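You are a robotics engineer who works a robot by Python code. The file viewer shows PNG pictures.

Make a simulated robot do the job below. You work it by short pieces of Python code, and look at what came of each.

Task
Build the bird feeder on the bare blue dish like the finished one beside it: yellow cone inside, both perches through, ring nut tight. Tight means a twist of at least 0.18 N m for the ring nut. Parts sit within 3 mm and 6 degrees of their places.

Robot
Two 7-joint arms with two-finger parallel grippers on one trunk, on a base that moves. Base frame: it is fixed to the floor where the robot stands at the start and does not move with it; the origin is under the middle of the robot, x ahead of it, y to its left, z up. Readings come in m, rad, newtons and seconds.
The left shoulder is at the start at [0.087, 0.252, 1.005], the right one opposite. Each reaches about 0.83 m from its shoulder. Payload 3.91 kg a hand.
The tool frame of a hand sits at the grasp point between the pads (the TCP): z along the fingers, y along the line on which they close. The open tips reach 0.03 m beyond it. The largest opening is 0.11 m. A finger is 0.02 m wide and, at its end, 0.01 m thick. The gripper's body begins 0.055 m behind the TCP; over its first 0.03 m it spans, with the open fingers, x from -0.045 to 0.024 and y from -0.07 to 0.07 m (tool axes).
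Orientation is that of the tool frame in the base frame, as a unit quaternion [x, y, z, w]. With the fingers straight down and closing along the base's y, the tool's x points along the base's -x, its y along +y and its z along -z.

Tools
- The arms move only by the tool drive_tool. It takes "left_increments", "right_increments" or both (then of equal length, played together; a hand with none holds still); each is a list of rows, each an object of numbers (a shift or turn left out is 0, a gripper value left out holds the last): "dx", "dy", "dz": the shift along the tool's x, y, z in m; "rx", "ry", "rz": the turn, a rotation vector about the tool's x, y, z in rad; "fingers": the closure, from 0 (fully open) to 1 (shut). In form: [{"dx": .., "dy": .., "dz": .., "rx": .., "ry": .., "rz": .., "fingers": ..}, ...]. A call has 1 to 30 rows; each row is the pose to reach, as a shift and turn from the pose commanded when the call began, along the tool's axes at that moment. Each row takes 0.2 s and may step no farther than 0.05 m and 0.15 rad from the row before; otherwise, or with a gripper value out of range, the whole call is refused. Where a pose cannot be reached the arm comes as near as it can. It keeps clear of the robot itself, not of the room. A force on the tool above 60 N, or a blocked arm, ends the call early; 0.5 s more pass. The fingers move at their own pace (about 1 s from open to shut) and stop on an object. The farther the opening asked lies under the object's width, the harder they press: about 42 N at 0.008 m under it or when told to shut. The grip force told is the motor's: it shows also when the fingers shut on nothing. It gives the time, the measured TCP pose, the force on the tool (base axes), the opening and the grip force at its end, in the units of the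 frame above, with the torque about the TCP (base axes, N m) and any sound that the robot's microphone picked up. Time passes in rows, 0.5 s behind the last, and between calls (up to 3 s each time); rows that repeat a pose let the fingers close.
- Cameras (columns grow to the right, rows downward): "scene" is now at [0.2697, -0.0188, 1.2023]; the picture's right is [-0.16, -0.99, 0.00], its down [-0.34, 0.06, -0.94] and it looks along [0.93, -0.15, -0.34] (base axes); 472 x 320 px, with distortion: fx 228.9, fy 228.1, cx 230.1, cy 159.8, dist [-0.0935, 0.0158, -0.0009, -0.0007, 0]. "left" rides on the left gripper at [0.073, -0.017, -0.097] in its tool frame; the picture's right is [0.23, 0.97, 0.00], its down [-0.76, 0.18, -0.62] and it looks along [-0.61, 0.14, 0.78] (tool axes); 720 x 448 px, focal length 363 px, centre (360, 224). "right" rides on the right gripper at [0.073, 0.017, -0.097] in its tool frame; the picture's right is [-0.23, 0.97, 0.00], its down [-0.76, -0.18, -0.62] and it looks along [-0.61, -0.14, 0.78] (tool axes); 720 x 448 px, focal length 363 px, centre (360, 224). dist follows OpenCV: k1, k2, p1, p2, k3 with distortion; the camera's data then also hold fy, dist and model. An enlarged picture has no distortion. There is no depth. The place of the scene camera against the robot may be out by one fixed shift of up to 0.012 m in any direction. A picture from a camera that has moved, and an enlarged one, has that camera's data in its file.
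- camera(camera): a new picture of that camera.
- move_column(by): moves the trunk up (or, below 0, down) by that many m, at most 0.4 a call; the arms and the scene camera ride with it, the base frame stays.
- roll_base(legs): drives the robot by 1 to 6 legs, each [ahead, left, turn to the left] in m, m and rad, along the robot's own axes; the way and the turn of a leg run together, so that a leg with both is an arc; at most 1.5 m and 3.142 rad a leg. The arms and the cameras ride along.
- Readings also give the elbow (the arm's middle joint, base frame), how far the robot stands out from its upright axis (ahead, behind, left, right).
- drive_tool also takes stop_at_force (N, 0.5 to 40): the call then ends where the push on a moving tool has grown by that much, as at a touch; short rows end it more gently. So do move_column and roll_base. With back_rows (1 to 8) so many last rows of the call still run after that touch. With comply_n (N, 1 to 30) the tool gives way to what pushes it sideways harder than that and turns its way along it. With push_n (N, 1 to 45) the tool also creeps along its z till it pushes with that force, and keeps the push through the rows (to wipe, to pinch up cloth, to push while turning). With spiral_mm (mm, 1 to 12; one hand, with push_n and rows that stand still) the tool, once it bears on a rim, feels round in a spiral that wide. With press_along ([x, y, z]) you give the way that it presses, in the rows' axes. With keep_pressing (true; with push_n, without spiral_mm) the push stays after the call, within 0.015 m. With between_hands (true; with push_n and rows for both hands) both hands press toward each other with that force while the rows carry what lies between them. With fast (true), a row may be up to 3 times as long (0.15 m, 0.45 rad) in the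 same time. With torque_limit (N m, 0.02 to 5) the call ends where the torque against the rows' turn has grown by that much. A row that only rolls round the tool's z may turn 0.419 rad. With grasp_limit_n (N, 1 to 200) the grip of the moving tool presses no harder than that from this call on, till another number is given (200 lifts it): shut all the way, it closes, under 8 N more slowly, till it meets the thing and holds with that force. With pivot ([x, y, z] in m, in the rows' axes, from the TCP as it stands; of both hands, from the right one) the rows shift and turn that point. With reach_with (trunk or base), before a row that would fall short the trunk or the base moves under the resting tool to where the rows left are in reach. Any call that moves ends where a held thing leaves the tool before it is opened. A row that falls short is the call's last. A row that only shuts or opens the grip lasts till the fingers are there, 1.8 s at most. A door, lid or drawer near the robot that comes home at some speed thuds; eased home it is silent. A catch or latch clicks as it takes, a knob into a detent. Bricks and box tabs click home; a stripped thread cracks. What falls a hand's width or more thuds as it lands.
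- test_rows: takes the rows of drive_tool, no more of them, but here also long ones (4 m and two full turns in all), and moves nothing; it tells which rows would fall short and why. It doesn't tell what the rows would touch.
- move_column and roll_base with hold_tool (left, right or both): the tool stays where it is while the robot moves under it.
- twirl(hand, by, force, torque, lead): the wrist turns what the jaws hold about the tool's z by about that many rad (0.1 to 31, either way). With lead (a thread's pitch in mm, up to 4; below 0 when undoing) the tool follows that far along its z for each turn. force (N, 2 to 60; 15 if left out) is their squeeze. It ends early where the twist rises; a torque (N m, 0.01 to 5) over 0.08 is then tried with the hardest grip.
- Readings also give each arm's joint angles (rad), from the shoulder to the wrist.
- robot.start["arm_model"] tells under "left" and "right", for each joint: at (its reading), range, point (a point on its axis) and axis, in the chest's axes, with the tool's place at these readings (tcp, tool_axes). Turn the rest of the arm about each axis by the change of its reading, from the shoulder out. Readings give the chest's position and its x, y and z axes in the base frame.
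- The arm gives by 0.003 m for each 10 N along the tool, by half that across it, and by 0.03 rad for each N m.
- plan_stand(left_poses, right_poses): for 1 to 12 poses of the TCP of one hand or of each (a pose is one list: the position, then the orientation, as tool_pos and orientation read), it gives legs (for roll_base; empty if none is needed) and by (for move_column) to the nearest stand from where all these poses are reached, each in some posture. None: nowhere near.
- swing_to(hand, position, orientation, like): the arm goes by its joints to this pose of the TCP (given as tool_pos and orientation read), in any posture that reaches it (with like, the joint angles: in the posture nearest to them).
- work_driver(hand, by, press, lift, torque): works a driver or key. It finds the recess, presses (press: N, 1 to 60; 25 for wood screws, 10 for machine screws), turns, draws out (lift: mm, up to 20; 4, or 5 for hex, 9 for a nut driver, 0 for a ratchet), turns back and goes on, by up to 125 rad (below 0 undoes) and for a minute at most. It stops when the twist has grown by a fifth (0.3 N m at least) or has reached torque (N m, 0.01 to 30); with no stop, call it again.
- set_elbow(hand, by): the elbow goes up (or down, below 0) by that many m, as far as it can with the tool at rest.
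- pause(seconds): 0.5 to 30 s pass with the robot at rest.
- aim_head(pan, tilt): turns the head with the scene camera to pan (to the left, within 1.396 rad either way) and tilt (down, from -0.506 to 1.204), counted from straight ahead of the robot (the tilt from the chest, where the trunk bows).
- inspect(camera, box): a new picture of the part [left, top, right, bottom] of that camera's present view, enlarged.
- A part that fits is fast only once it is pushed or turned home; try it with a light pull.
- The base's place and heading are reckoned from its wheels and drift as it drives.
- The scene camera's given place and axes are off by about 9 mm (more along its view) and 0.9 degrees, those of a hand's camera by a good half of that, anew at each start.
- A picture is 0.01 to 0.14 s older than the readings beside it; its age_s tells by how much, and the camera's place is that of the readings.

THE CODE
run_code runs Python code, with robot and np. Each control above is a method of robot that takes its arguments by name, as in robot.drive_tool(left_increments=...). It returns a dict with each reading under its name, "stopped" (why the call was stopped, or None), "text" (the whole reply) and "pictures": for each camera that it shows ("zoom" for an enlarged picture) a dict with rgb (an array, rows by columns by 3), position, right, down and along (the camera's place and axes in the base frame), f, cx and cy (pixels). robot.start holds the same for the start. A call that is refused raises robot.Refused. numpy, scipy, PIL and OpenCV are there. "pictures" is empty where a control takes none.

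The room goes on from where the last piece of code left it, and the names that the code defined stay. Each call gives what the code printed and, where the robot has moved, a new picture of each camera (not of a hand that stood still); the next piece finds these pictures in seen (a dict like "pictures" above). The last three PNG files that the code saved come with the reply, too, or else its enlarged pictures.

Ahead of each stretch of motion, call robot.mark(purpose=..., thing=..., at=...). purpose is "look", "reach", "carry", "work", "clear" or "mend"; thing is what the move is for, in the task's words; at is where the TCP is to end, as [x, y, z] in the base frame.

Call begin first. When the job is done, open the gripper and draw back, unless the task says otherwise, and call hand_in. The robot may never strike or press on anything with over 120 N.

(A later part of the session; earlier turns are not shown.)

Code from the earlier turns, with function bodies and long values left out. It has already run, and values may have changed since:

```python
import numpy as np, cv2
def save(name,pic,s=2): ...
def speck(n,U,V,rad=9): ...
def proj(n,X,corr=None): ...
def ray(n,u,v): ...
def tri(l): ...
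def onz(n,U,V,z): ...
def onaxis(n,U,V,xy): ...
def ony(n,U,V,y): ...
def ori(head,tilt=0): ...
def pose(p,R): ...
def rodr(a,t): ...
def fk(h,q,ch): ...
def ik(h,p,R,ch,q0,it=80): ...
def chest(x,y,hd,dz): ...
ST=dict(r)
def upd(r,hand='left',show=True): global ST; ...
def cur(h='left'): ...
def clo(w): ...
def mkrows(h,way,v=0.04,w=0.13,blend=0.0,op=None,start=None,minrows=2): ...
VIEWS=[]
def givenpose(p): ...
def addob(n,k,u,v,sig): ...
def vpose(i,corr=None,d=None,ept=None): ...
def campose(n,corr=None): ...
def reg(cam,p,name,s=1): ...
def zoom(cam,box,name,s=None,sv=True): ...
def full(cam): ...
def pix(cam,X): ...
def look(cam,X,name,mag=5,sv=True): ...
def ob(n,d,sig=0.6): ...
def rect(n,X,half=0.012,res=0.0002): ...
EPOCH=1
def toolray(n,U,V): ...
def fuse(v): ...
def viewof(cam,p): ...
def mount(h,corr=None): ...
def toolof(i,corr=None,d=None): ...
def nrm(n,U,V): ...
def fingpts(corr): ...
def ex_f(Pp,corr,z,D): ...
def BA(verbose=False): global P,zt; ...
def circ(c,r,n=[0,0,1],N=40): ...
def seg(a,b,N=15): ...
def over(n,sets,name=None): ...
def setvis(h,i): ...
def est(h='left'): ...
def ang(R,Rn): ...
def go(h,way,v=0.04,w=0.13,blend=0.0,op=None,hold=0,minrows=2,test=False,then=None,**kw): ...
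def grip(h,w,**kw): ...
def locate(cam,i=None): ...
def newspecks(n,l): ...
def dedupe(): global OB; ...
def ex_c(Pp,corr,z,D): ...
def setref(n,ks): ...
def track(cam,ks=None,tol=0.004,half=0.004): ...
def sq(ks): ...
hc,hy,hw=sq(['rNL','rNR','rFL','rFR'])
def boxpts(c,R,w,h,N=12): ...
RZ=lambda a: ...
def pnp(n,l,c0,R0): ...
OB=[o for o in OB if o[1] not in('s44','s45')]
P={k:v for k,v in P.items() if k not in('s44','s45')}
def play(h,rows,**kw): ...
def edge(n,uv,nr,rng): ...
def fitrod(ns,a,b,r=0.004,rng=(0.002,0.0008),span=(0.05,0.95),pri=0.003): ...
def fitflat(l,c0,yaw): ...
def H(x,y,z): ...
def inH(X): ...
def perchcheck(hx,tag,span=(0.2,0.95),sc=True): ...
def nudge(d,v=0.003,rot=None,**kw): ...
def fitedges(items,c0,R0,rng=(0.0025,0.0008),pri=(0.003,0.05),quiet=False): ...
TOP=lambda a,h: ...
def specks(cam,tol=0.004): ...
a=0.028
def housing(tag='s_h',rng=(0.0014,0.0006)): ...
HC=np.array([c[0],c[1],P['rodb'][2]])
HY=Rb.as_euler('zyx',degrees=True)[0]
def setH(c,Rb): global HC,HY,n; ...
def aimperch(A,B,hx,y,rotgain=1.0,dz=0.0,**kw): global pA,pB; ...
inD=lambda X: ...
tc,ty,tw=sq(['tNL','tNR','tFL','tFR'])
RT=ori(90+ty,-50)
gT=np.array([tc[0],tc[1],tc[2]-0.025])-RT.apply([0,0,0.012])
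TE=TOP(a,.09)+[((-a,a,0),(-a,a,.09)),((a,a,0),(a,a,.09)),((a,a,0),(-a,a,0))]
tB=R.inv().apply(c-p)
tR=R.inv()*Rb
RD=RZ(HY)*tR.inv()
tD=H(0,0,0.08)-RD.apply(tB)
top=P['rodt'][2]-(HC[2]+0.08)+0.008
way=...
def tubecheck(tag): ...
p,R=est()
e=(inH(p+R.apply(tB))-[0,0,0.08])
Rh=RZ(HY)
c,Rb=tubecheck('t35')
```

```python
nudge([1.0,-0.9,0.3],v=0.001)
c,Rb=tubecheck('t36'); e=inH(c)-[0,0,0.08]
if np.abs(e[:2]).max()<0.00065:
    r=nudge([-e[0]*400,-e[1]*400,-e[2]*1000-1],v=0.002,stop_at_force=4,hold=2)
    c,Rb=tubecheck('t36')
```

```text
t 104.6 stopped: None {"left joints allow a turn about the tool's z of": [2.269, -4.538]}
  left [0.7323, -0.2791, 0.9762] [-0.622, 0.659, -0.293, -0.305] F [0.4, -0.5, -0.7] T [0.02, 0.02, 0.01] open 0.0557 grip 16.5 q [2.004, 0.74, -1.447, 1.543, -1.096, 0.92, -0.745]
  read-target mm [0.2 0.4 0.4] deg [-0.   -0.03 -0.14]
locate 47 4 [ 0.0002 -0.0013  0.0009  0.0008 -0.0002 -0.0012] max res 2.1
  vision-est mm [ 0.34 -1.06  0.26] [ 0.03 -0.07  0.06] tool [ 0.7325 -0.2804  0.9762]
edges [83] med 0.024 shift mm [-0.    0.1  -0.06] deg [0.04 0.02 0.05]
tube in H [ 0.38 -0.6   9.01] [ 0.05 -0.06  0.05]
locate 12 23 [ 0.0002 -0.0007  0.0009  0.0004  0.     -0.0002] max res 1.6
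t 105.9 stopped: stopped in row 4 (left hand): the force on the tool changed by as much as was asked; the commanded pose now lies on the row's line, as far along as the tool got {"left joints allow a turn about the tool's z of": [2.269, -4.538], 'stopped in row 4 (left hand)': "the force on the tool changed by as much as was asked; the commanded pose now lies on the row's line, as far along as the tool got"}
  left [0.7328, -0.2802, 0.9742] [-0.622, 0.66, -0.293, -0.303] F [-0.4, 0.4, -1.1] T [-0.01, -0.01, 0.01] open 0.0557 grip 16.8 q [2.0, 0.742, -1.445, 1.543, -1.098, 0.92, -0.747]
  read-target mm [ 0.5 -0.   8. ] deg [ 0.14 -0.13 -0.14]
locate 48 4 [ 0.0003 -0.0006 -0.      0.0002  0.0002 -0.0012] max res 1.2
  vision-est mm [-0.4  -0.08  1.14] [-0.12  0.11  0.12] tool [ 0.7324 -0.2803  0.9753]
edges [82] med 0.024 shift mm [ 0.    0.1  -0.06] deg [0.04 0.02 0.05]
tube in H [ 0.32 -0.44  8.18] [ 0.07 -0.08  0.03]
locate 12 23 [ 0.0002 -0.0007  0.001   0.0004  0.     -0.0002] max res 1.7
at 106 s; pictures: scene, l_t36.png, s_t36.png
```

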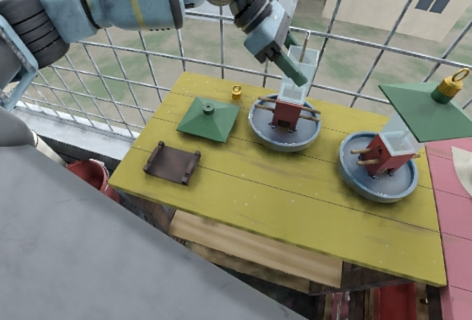

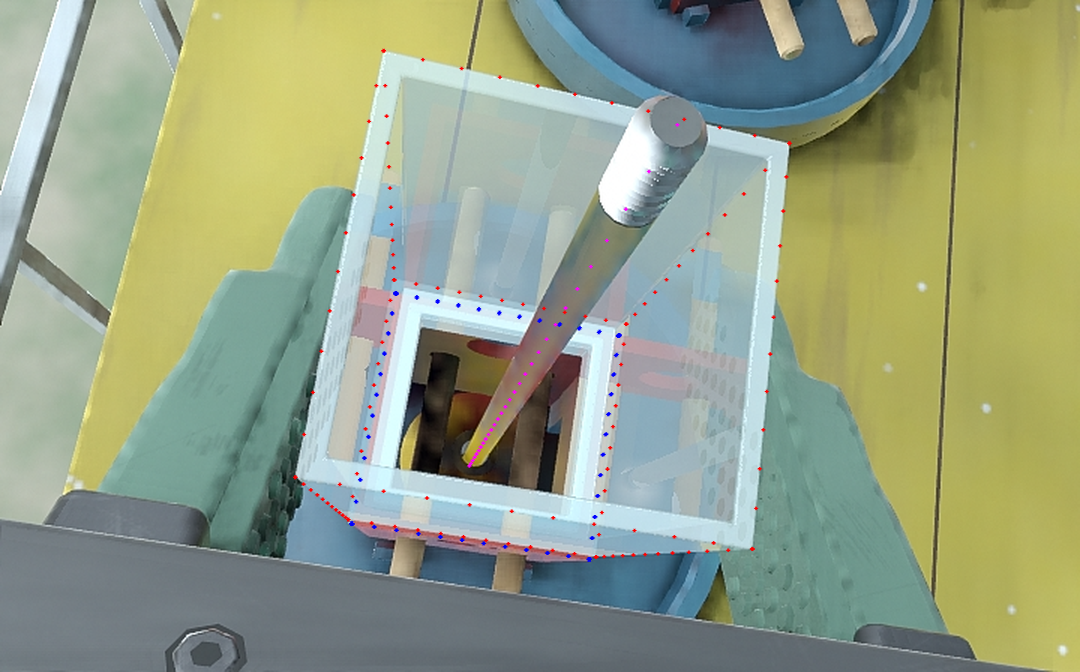

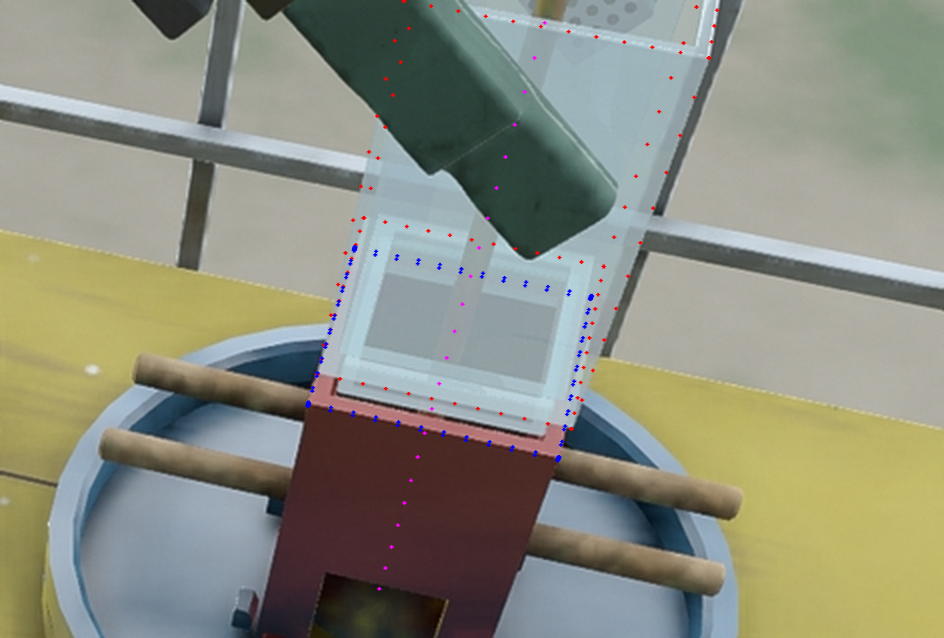

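```python
look('scene',H(-0.02,0,0.08),'s_gap',14); 
over('s_gap',[boxpts(c-[0,0,0.008],Rb,0.0464,0.0001,25),boxpts(HC+[0,0,0.08],RZ(HY),0.048,0.0001,25)])
print([((onz('l_red9',*q,0.879)-hc)*1000).round(2) for q in [(425,45),(767,127),(734,449),(363,379),(400,11.5),(798,110),(758,485),(326,402)]])
```

```text
[array([ 24.58, -23.82,   0.04]), array([-23.38, -24.11,   0.04]), array([-23.88,  23.68,   0.04]), array([24.28, 24.24,  0.04]), array([ 28.61, -27.88,   0.04]), array([-27.57, -27.96,   0.04]), array([-27.62,  27.91,   0.04]), array([28.12, 28.13,  0.04])]
at 106 s; pictures: s_gap.png, s_gap_o.png
```

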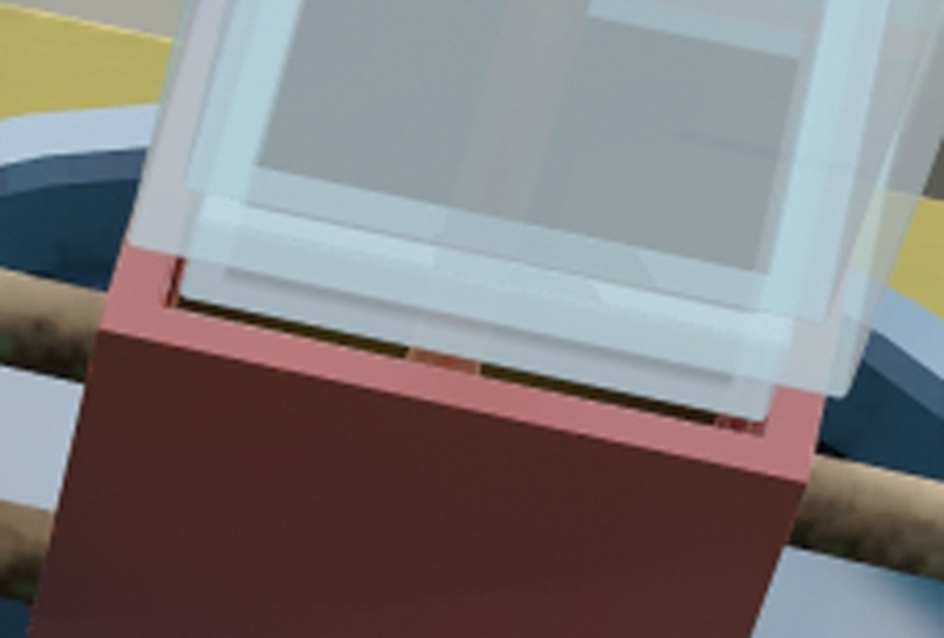

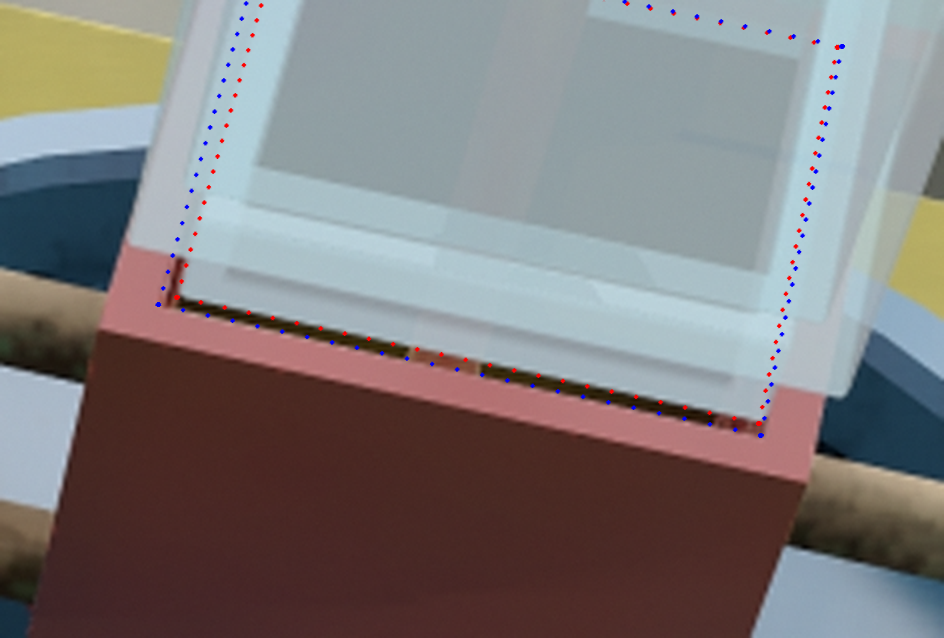

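```python
HC=HC+[-0.0001,0.0001,0]
nudge([-0.4,0.45,0.1],v=0.001)
c,Rb=tubecheck('t37'); e=inH(c)-[0,0,0.08]
look('scene',H(-0.02,0,0.08),'s_gap',14)
if np.abs(e[:2]).max()<0.00035:
    r=nudge([0,0,-e[2]*1000-1],v=0.002,stop_at_force=6,hold=2)
    c,Rb=tubecheck('t37')
```

```text
t 106.6 stopped: None {"left joints allow a turn about the tool's z of": [2.269, -4.538]}
  left [0.7324, -0.2793, 0.9742] [-0.622, 0.659, -0.294, -0.305] F [-0.7, 0.4, -0.8] T [0.05, 0.02, -0.04] open 0.0557 grip 16.7 q [2.0, 0.744, -1.445, 1.546, -1.098, 0.92, -0.749]
  read-target mm [ 0.4  0.5 -1.2] deg [-0.13  0.   -0.08]
locate 49 4 [ 0.0002 -0.0004 -0.0002 -0.      0.0003 -0.0013] max res 1.3
  vision-est mm [ 0.14  0.36 -0.27] [0.06 0.07 0.03] tool [ 0.7323 -0.2793  0.9747]
edges [83] med 0.02 shift mm [-0.    0.07 -0.08] deg [0.03 0.02 0.06]
tube in H [0.17 0.42 7.56] [ 0.05 -0.01  0.02]
locate 12 23 [ 0.0002 -0.0007  0.0009  0.0004  0.     -0.0002] max res 1.7
at 107 s; pictures: scene, l_t37.png, s_t37.png, s_gap.png
```

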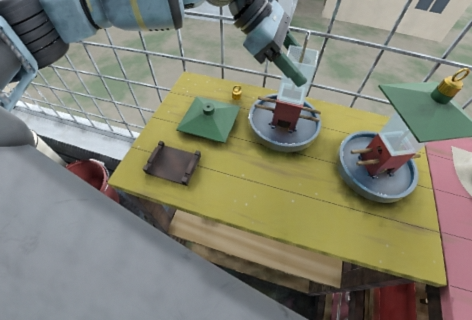

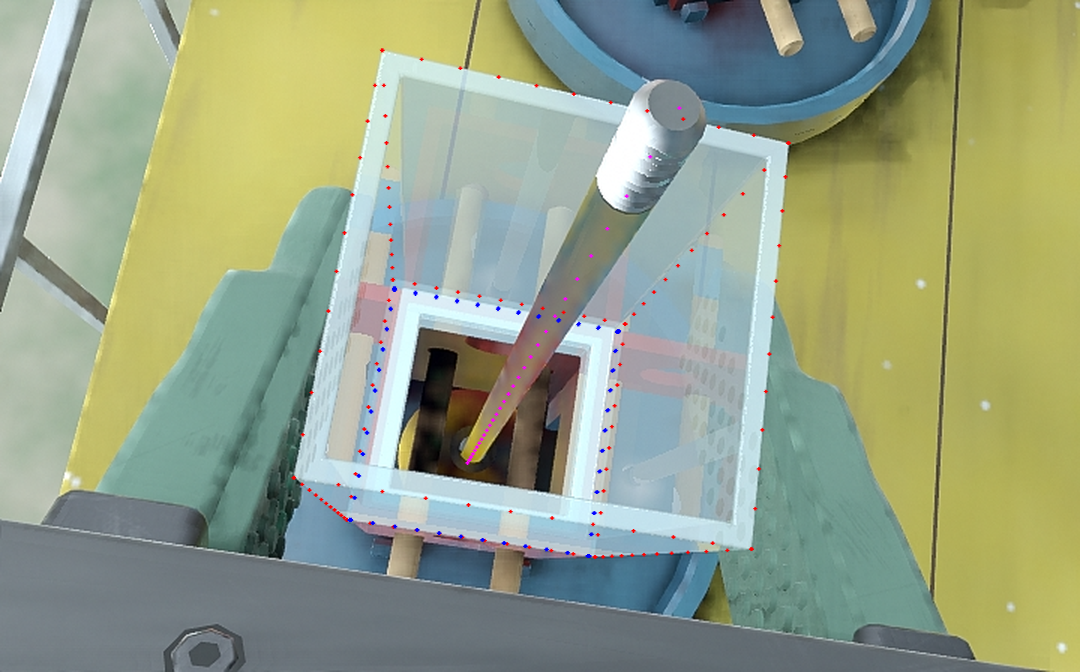

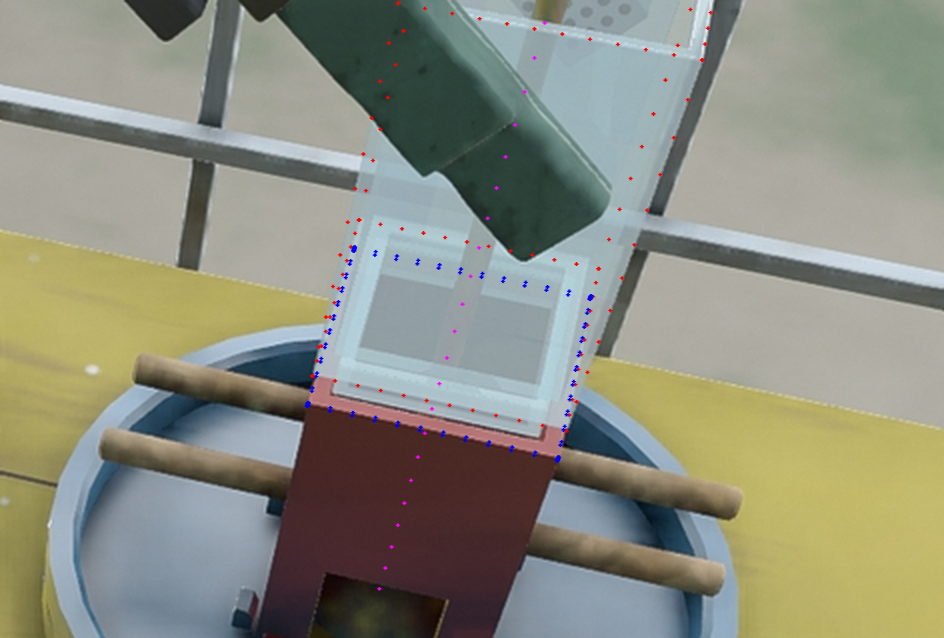

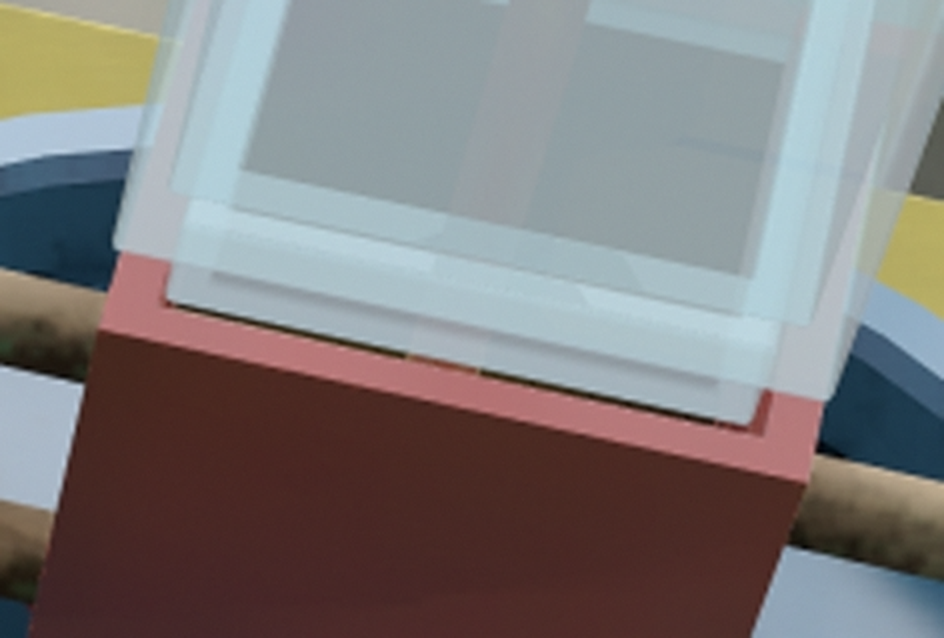

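```python
p,R=est()
r=go('left',[(p+Rh.apply([0,-0.0001,-0.003]),R,0.0015),(p+Rh.apply([0,0.0005,-0.0087]),R,0.0015)],stop_at_force=6,hold=2)
c,Rb=tubecheck('t38')
look('scene',H(-0.02,0,0.04),'s_gap',6)
```

```text
t 108.8 stopped: None {'left_mean force': [-0.23, -0.74, 1.96], 'right_mean force': [-0.03, -0.34, 0.28], "left joints allow a turn about the tool's z of": [2.269, -4.538]}
  left [0.7326, -0.2776, 0.967] [-0.622, 0.658, -0.294, -0.306] F [0.1, -0.6, 2.9] T [-0.02, 0.13, -0.01] open 0.0557 grip 16.7 q [1.983, 0.745, -1.445, 1.545, -1.098, 0.911, -0.759]
  read-target mm [0.3 1.2 1. ] deg [-0.23  0.04 -0.03]
locate 50 4 [-0.0001 -0.0006 -0.0005  0.0002  0.0002 -0.001 ] max res 1.1
  vision-est mm [-0.24  0.06  0.92] [-0.07  0.06  0.05] tool [ 0.7322 -0.2783  0.9673]
edges [83] med 0.019 shift mm [ 0.01  0.06 -0.07] deg [0.03 0.01 0.06]
tube in H [-0.06  1.13  0.15] [-0.14  0.06  0.06]
locate 12 23 [ 0.0002 -0.0005  0.0007  0.0005  0.     -0.0001] max res 1.7
at 109 s; pictures: scene, left, l_t38.png, s_t38.png, s_gap.png
```

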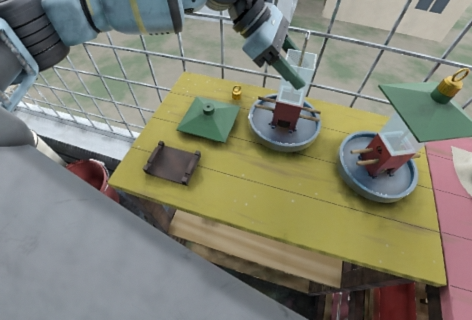

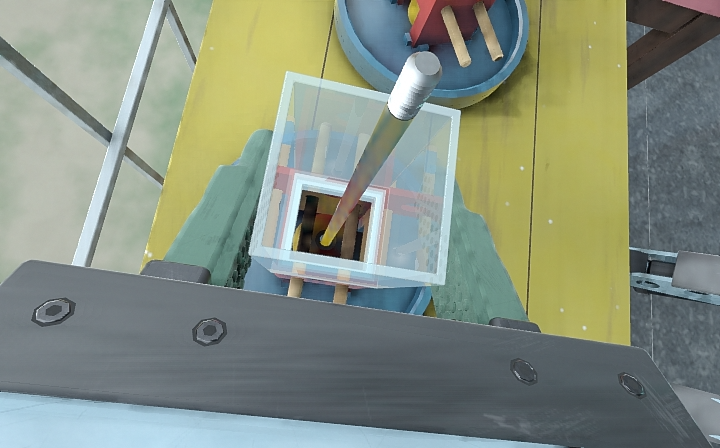

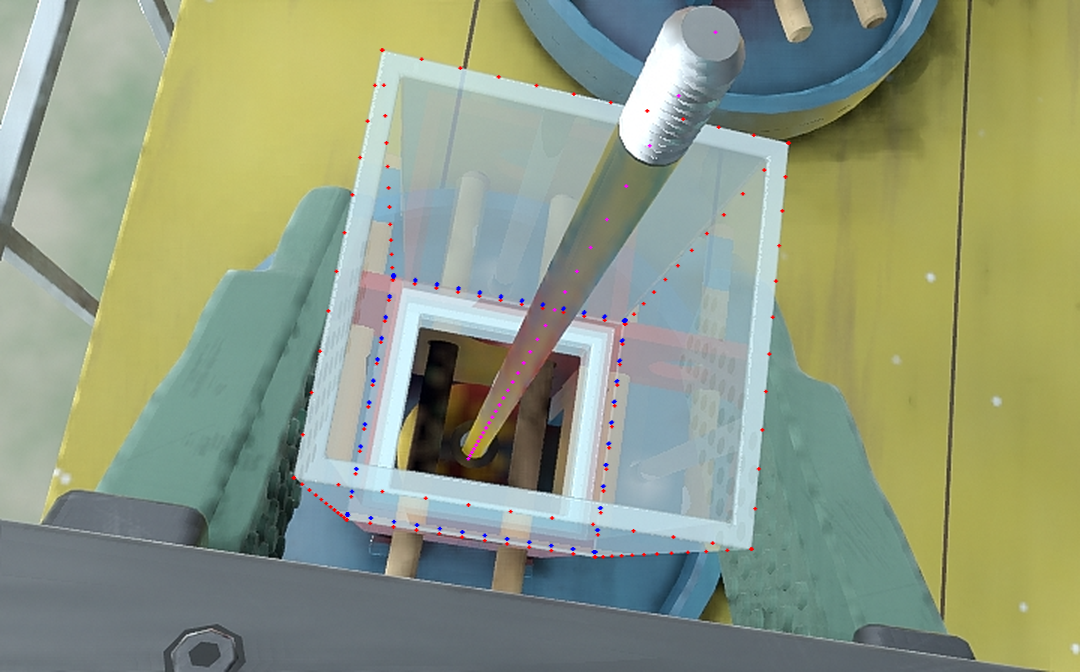

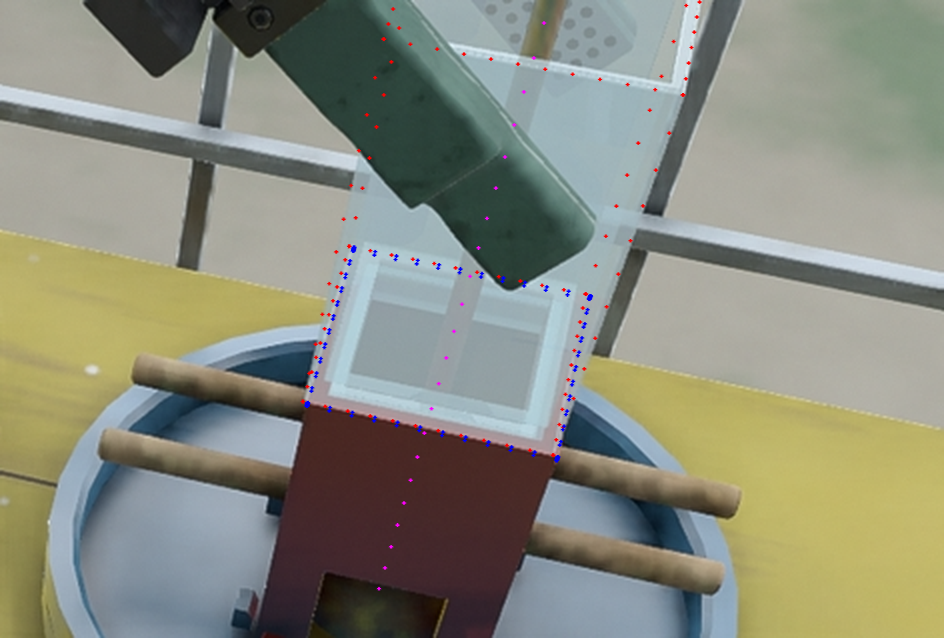

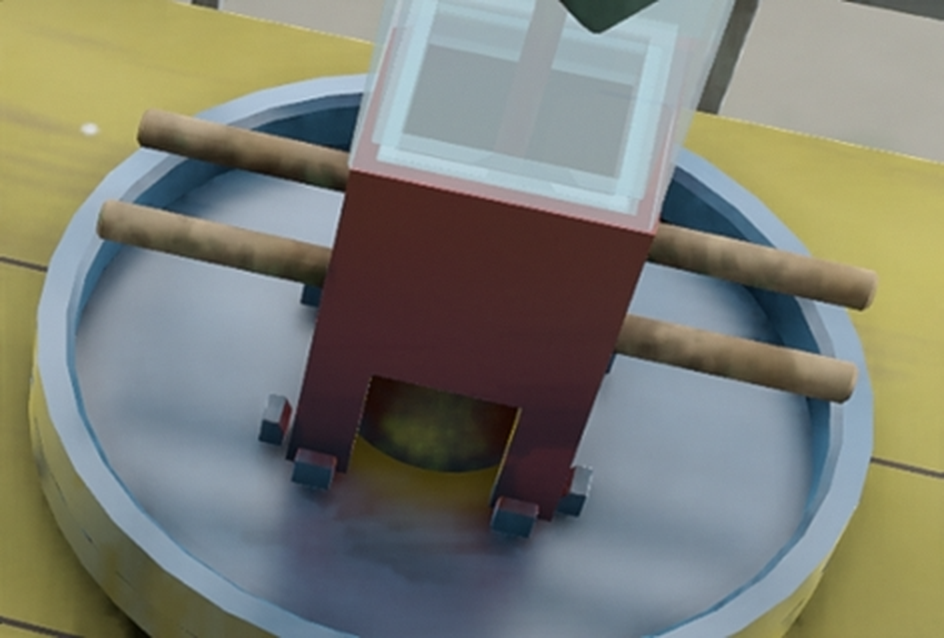

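```python
print(P['knob'],P['gFL'],P['gFR'],P['gNL'],P['gNR']); d=P['gFR']-P['gFL']; gy=np.degrees(np.arctan2(d[0],-d[1])); print(gy)
RG=ori(87,0); gG=P['knob']+[0,0,0.03-0.0125]; p,R=est()
robot.mark(purpose='clear',thing='clear tube',at=(p-R.apply([0,0,0.075])).tolist())
grip('left',0.072)
way=[(p+[0.004,0.07,0.025],R,0.025),(gG+[0.005,-0.005,0.08],RG),(gG+[0,0,0.028],RG,0.02)]
rows=mkrows('left',way,blend=1.0,start=est())
for i,w in enumerate(rows): w['fingers']=clo(0.072 if i<5 else 0.046)
print(len(rows),robot.test_rows(left_increments=rows)['text'])
robot.mark(purpose='reach',thing='green roof',at=gG.tolist())
play('left',rows)
specks('left',0.006); locate('left'); print((est()[0]-gG)*1000,ang(est()[1],RG))
specks('scene'); dedupe(); locate('scene')
look('left',P['knob']-[0,0,0.02],'l_g39',1.5); look('scene',H(0,0,0.155),'s_t39',3.2); look('scene',P['knob'],'s_g39',5)
```

```text
[ 0.6973 -0.1069  0.8469] [ 0.7632 -0.0486  0.8108] [ 0.7557 -0.1725  0.8109] [ 0.6391 -0.0408  0.8107] [ 0.6321 -0.1651  0.8103]
-3.474937249531725
t 109.4 stopped: None {'left_mean force': [0.0, -0.06, 1.08], 'right_mean force': [0.22, 0.33, 0.22], "left joints allow a turn about the tool's z of": [2.269, -4.538]}
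  left [0.7324, -0.2774, 0.9657] [-0.622, 0.658, -0.294, -0.306] F [0.4, -0.8, -0.9] T [-0.01, 0.0, -0.01] open 0.0716 grip 0.1 q [1.981, 0.745, -1.445, 1.545, -1.1, 0.909, -0.759]
14 every row is in reach
t 112.7 stopped: None {"left joints allow a turn about the tool's z of": [2.443, -3.491]}
  left [0.6981, -0.1078, 0.8916] [-0.689, 0.725, 0.0, 0.001] F [0.6, 0.3, -0.3] T [-0.03, 0.01, -0.01] open 0.0463 grip 0.1 q [2.161, 0.873, -1.728, 1.756, -1.545, 1.464, -0.485]
  read-target mm [ 0.8 -0.9 -0.8] deg [ 0.08 -0.08  0.08]
locate 51 9 [ 0.0002 -0.0006 -0.0005 -0.0001  0.0007  0.0002] max res 1.0
  vision-est mm [-0.77 -0.21  0.17] [ 0.17  0.04 -0.02] tool [ 0.6973 -0.108   0.8918]
[ 0.0316 -1.1275 27.411 ] [ 0.25 -0.04  0.06]
locate 52 14 [ 0.     -0.0008  0.001   0.0002  0.0003 -0.0001] max res 1.6
at 113 s; pictures: scene, left, l_g39.png, s_t39.png, s_g39.png
```

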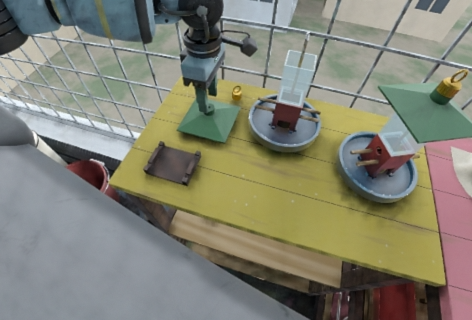

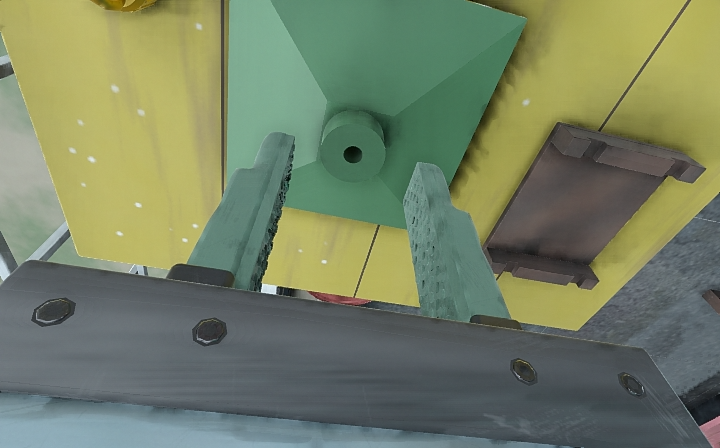

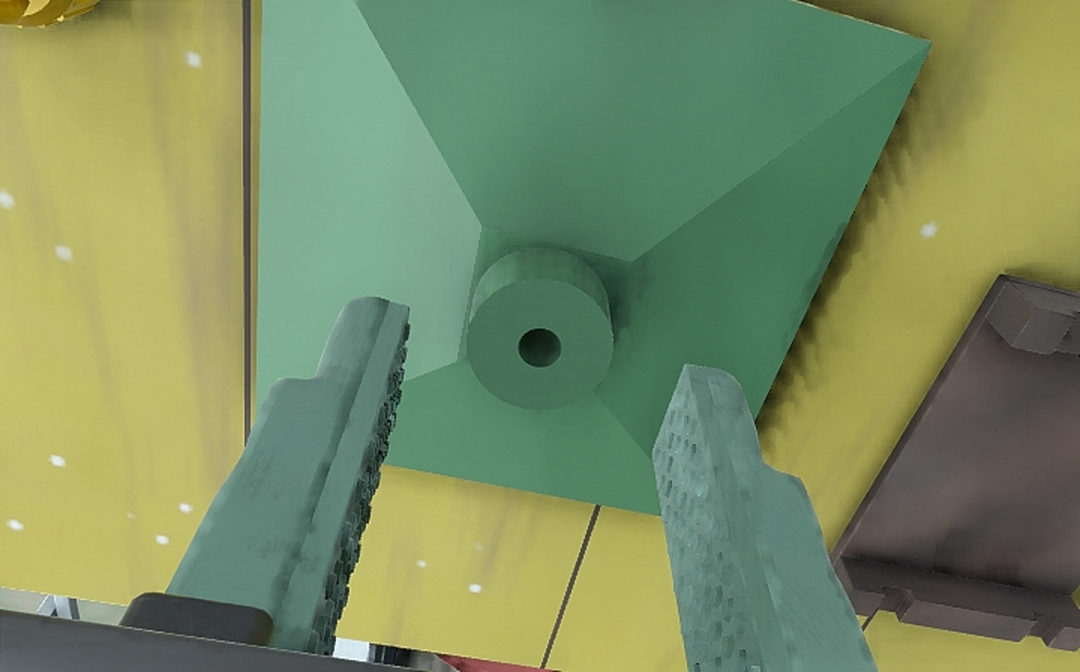

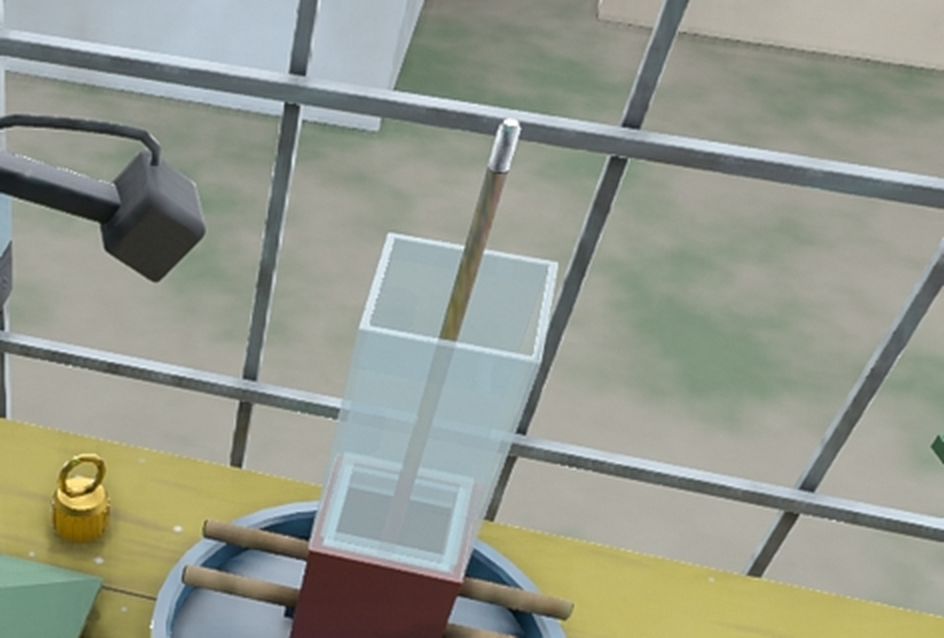

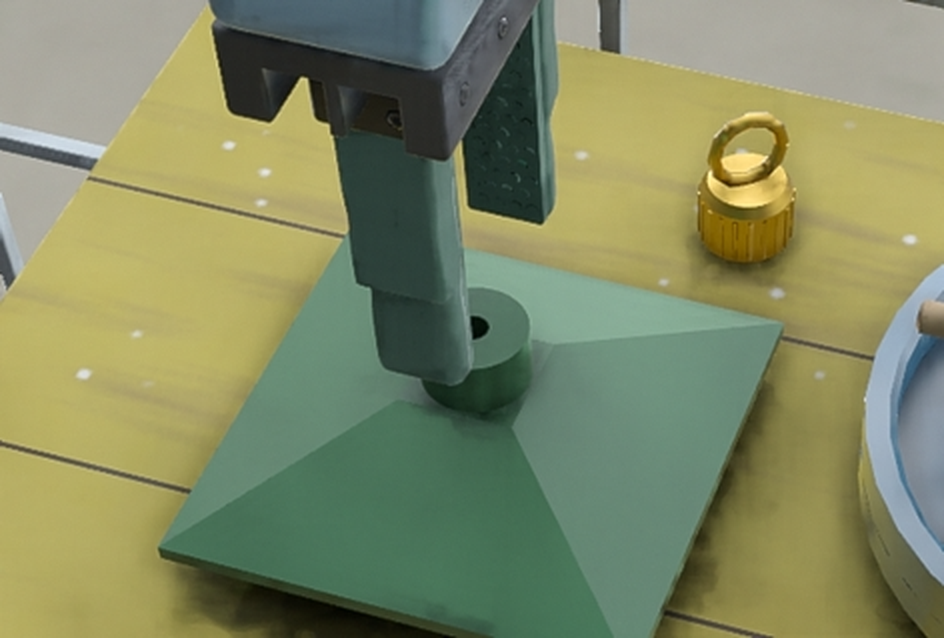

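```python
import time
def viewof(cam,p):
    o,R=givenpose(p)
    for i,v in enumerate(VIEWS):
        if v['cam']==cam and v.get('t')==ST['time_s']: return i
    VIEWS.append(dict(cam=cam,o=o,R=R,ep=EPOCH,d=np.zeros(6),t=ST['time_s'],tool=None if cam=='scene' else cur(cam))); fuse(VIEWS[-1]); return len(VIEWS)-1
VIEWS[51]['t']=VIEWS[52]['t']=ST['time_s']
ob('l_g39',dict(knob=(539.5,347.5),gNR=(931,41))); ob('l_t38',dict(rodt=(711,33))); ob('l_t35',dict(rodt=(660,100)))
OB=[o for o in OB if o[0] not in (25,26,30,35,36,37,38,39,42,47,48,49)]
t0=time.time(); BA(['knob','rodb','rodt']); print(time.time()-t0); setvis('left',51)
look('scene',H(0,0,0.16),'s_tt',6,sv=False); at=0.0281
TS=TOP(at,.09)+[((-at,at,0),(-at,at,.09)),((-at,-at,0),(-at,-at,.09))]
TC,TRb=fitedges([('s_tt',TS)],H(0,0.001,0.08),RZ(HY),rng=(0.0011,0.0006),pri=([0.002,0.002,0.00005],[0.001,0.001,0.02])); print(TC,inD(TC+TRb.apply([0,0,0.09])),TRb.as_euler('zyx',degrees=True)); over('s_tt',[boxpts(TC,TRb,0.056,0.09),seg(P['rodb'],P['rodt'],60)])
print('knob base',onaxis('s_g39',476,384,P['knob']), onaxis('nut1',370,568,P['knob']))
```

```text
bad [((1, 'mp1'), [3.8, -1.0]), ((1, 'mp2'), [3.5, -1.0])]
extra [ 0.3 -0.1]
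scene [ 0.0062  0.0088  0.0049 -0.0126 -0.005  -0.0145] sd [0.0004 0.0004 0.0005 0.0005 0.0006 0.0006]
left [ 0.0025  0.0003  0.0016 -0.0032  0.0034  0.0023] sd [0.0001 0.0002 0.0003 0.0004 0.0004 0.0006]
right [ 0.0009  0.0015  0.0073 -0.0037  0.0054 -0.002 ] sd [0.0007 0.0006 0.0006 0.0009 0.001  0.001 ]
view d rms [0.0004 0.0005 0.0005 0.0005 0.0005 0.0005] last [-0.     -0.0005  0.0006  0.0001  0.0002 -0.    ]
zt 0.7994 0.0003 rms 0.52
knob [ 0.6974 -0.1066  0.8471] [0.0002 0.0002 0.0004]
rodb [ 0.7315 -0.2876  0.8134] [0.0002 0.0003 0.0005]
rodt [ 0.7318 -0.2875  1.0367] [0.0002 0.0002 0.0004]
1.602370023727417
edges [61] med 0.04 shift mm [ 1.93 -0.21 -0.61] deg [0.02 0.01 0.1 ]
[ 0.7336 -0.2878  0.8925] [  2.09  -0.1  169.12] [-2.8102  0.0122  0.0185]
knob base [ 0.6972 -0.106   0.8282] [ 0.6974 -0.1065  0.8318]
at 113 s; pictures: s_tt_o.png
```

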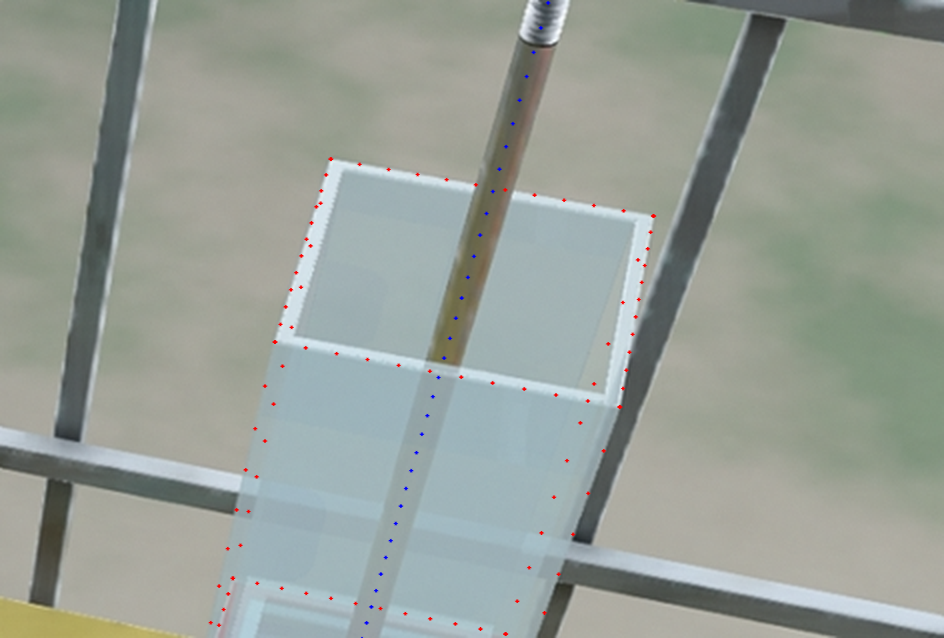

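```python
b_=0.0255
TC,TY=fitflat([('s_tt',*q) for q in [((a,a,0),(330,158)),((a,-a,0),(655,216)),((-a,-a,0),(620,407)),((-a,a,0),(274,342)),((b_,b_,0),(342,167)),((b_,-b_,0),(637,221)),((-b_,-b_,0),(604,396)),((-b_,b_,0),(293,336))]],P['rodb']+[0,0,0.17],HY); print(TC,TY,inD(TC))
gG=P['knob']+[0,0,0.03-0.0125]
go('left',[(gG,RG)],v=0.01,op=0.038)
grip('left',0.0,grasp_limit_n=25)
specks('left'); locate('left'); print((est()[0]-gG)*1000,ang(est()[1],RG))
specks('scene'); dedupe(); locate('scene')
g=0.0621; ge=0.8111-0.8471
GE=TOP(g,ge); GD=[((sx*g,sy*g,ge),(sx*0.016,sy*0.016,-0.016)) for sx in(1,-1) for sy in(1,-1)]
def cedges(r,z,N=12): 
    t=np.linspace(0,2*np.pi,N,endpoint=False); return [((r*np.cos(u-0.03),r*np.sin(u-0.03),z),(r*np.cos(u+0.03),r*np.sin(u+0.03),z)) for u in t]
GL=GE+cedges(0.004,0,4)
GS=[GE[0],GE[1],GE[3],((-g,-g,ge-0.004),(-g,g,ge-0.004))]
def roofpts(c,R): return np.vstack([c+R.apply(seg(*e)) for e in GE+GD+GS]+[circ(c,0.004,R.apply([0,0,1]),16),circ(c,0.0135,R.apply([0,0,1]),24)])
zoom('left',[160,0,600,274],'l_g40'); look('scene',P['knob']-[0,0,0.03],'s_g40',4.5)
for nme in ['l_g40','s_g40']: over(nme,[roofpts(P['knob'],RZ(gy))],nme)
```

```text
flat res 0.8 [ 0.0007 -0.     -0.     -0.0194]
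[ 0.7323 -0.2876  0.9834] -2.9262475398703542 [  0.74   0.01 170.  ]
t 114.1 stopped: None {"left joints allow a turn about the tool's z of": [2.443, -3.491]}
  left [0.6977, -0.1069, 0.8648] [-0.689, 0.725, -0.003, -0.001] F [-0.4, -0.2, -0.6] T [0.0, -0.02, 0.01] open 0.0381 grip 0.1 q [2.147, 0.871, -1.777, 1.754, -1.566, 1.398, -0.487]
  read-target mm [ 0.3 -0.3  0.2] deg [-0.33 -0.15  0.08]
t 114.9 stopped: None {'left_mean force': [0.04, 0.05, -0.06], 'right_mean force': [0.06, 0.11, 0.04], "left joints allow a turn about the tool's z of": [2.443, -3.491]}
  left [0.6977, -0.1068, 0.8647] [-0.689, 0.725, -0.003, 0.0] F [-0.2, 0.6, -0.7] T [0.02, 0.0, 0.01] open 0.0275 grip 23.4 q [2.147, 0.871, -1.777, 1.754, -1.566, 1.398, -0.487]
locate 53 8 [ 0.0004 -0.0002 -0.0001  0.0002 -0.0006  0.0003] max res 0.6
  vision-est mm [ 0.21 -0.36  0.09] [-0.05 -0.07  0.01] tool [ 0.6977 -0.107   0.8648]
[ 0.3177 -0.4718  0.1459] [-0.21 -0.15  0.05]
locate 54 14 [-0.     -0.0004  0.0005  0.0002  0.     -0.    ] max res 0.8
at 115 s; pictures: scene, left, l_g40.png, s_g40.png
```

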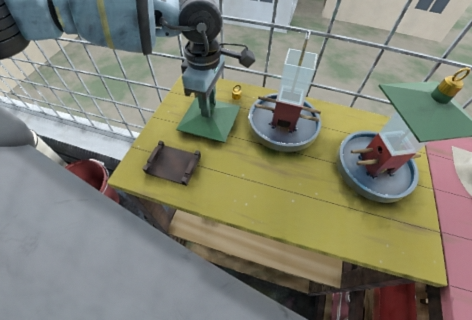

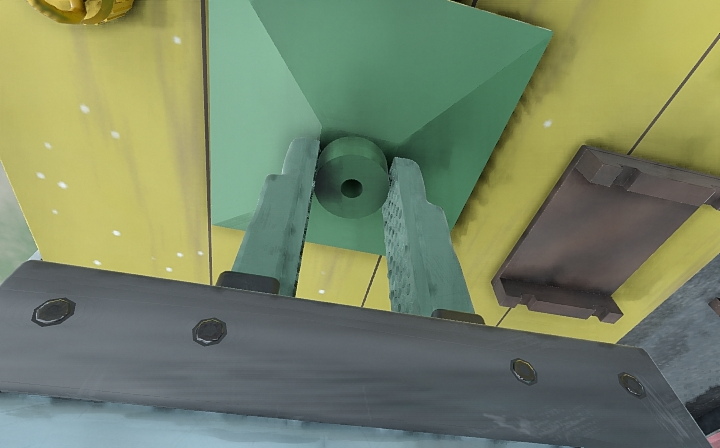

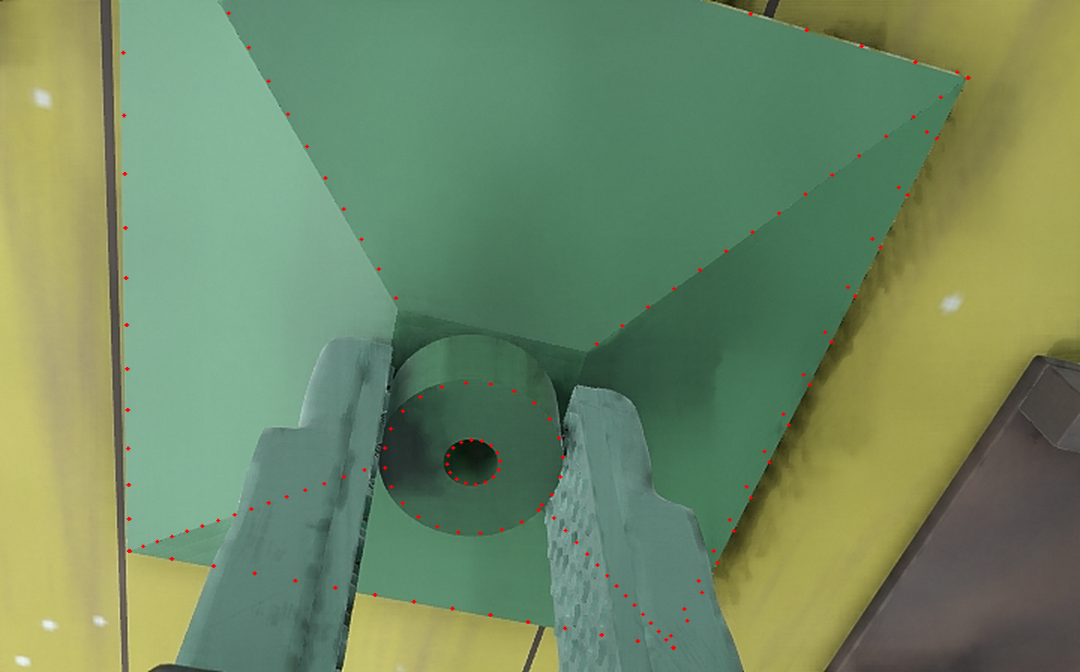

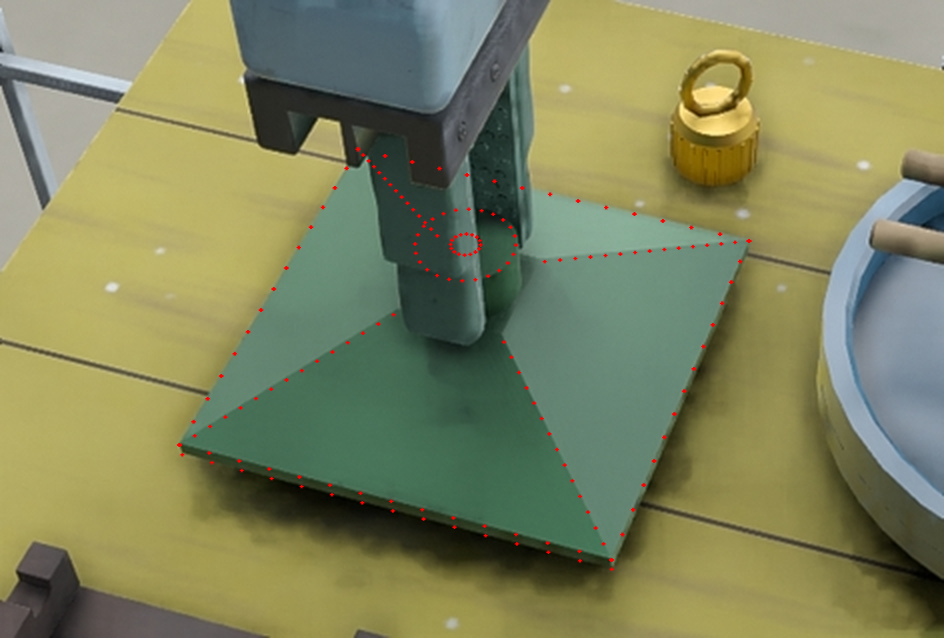

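```python
c,gy2=fitflat([('l_g40',(g,g,ge),(128,552)),('l_g40',(-g,-g,ge),(966,77)),('l_g40',(0,0,0),(471,462)),('s_g40',(g,-g,ge),(749,240)),('s_g40',(-g,-g,ge),(612,559)),('s_g40',(-g,g,ge),(180,444))],P['knob'],gy)
p,R=est(); gK=R.inv().apply(c-p); gR=R.inv()*RZ(gy2); print(gK)
RD=RZ(TY)*gR.inv(); AX=np.array([0.732,-0.2875,0]); tD=AX+[0,0,1.023]-RD.apply(gK); hi=P['rodt'][2]+0.0477+0.010-1.023
robot.mark(purpose='carry',thing='green roof',at=tD.tolist())
way=[(p+[0,0,0.05],R,0.025),(tD+[-0.02,0.13,hi+0.008],RD,0.035),(tD+[0,0.02,hi+0.014],RD,0.025),(tD+[0,0,hi],RD,0.009)]
go('left',way,blend=1.2,test=True)
go('left',way,blend=1.2)
upd(robot.aim_head(pan=0.42,tilt=0.8),show=False)
GS=[GE[0],GE[1],GE[3],((-g,-g,ge-0.003),(-g,g,ge-0.003))]
GL=[((g,0.055,ge),(g,-0.03,ge)),((-g,-g,ge),(-g,0.02,ge)),((-g,-g,ge),(-0.03,-g,ge)),((0.015,g,ge),(-0.025,g,ge)),GD[1],GD[3]]+cedges(0.004,0,4)
def roofcheck(tag,tol=0.004):
    specks('left',tol); locate('left'); specks('scene',tol); locate('scene'); p,R=est(); c,Rb=p+R.apply(gK),R*gR
    zoom('left',[160,0,600,274],'l_'+tag); c,Rb=fitedges([('l_'+tag,GL)],c,Rb,rng=(0.002,0.0006),pri=(0.001,0.02))
    look('scene',c-[0,0,0.045],'s_'+tag,3.8)
    print('knob-rod',((c-P['rodt'])*1000).round(2),'bottom-rod',((c+Rb.apply([0,0,-0.0477])-P['rodt'])*1000).round(2),ang(Rb,RZ(TY)))
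    print('scene:',end=' '); fitedges([('s_'+tag,GS)],c,Rb,rng=(0.002,0.0007),pri=(0.001,0.003))
    for nme in ['l_'+tag,'s_'+tag]: over(nme,[roofpts(c,Rb),seg(P['rodb'],P['rodt'],60)],nme)
    return c,Rb
c,Rb=roofcheck('g41',0.006)
```

```text
flat res 0.42 [0.0004 0.     0.     0.0523]
[-0.0006  0.      0.0176]
17 every row is in reach
t 118.7 stopped: None {"left joints allow a turn about the tool's z of": [2.443, -3.665]}
  left [0.7312, -0.2882, 1.1122] [-0.691, 0.723, -0.001, 0.0] F [-0.2, -0.1, -0.2] T [0.04, 0.02, -0.01] open 0.0275 grip 23.2 q [2.466, 0.239, -1.6, 1.025, -1.285, 1.806, -0.543]
  read-target mm [-0.8 -0.2  0.2] deg [ 0.13  0.07 -0.14]
locate 55 4 [ 0.0001 -0.001  -0.0006  0.0009  0.0007 -0.0008] max res 1.6
  vision-est mm [-0.47 -0.91 -0.06] [-0.04  0.03  0.06] tool [ 0.7312 -0.289   1.112 ]
locate 56 18 [-0.      0.0002 -0.0001  0.0001  0.     -0.    ] max res 0.4
edges [116] med 0.055 shift mm [ 0.1  -0.02  0.37] deg [ 0.04  0.09 -0.1 ]
knob-rod [-0.43 -1.   58.08] bottom-rod [-0.56 -0.95 10.38] [ 0.06  0.15 -0.11]
scene: edges [44] med 0.054 shift mm [-1.74  0.22  0.74] deg [ 0.09 -0.97  0.29]
at 120 s; pictures: scene, left, l_g41.png, s_g41.png
```

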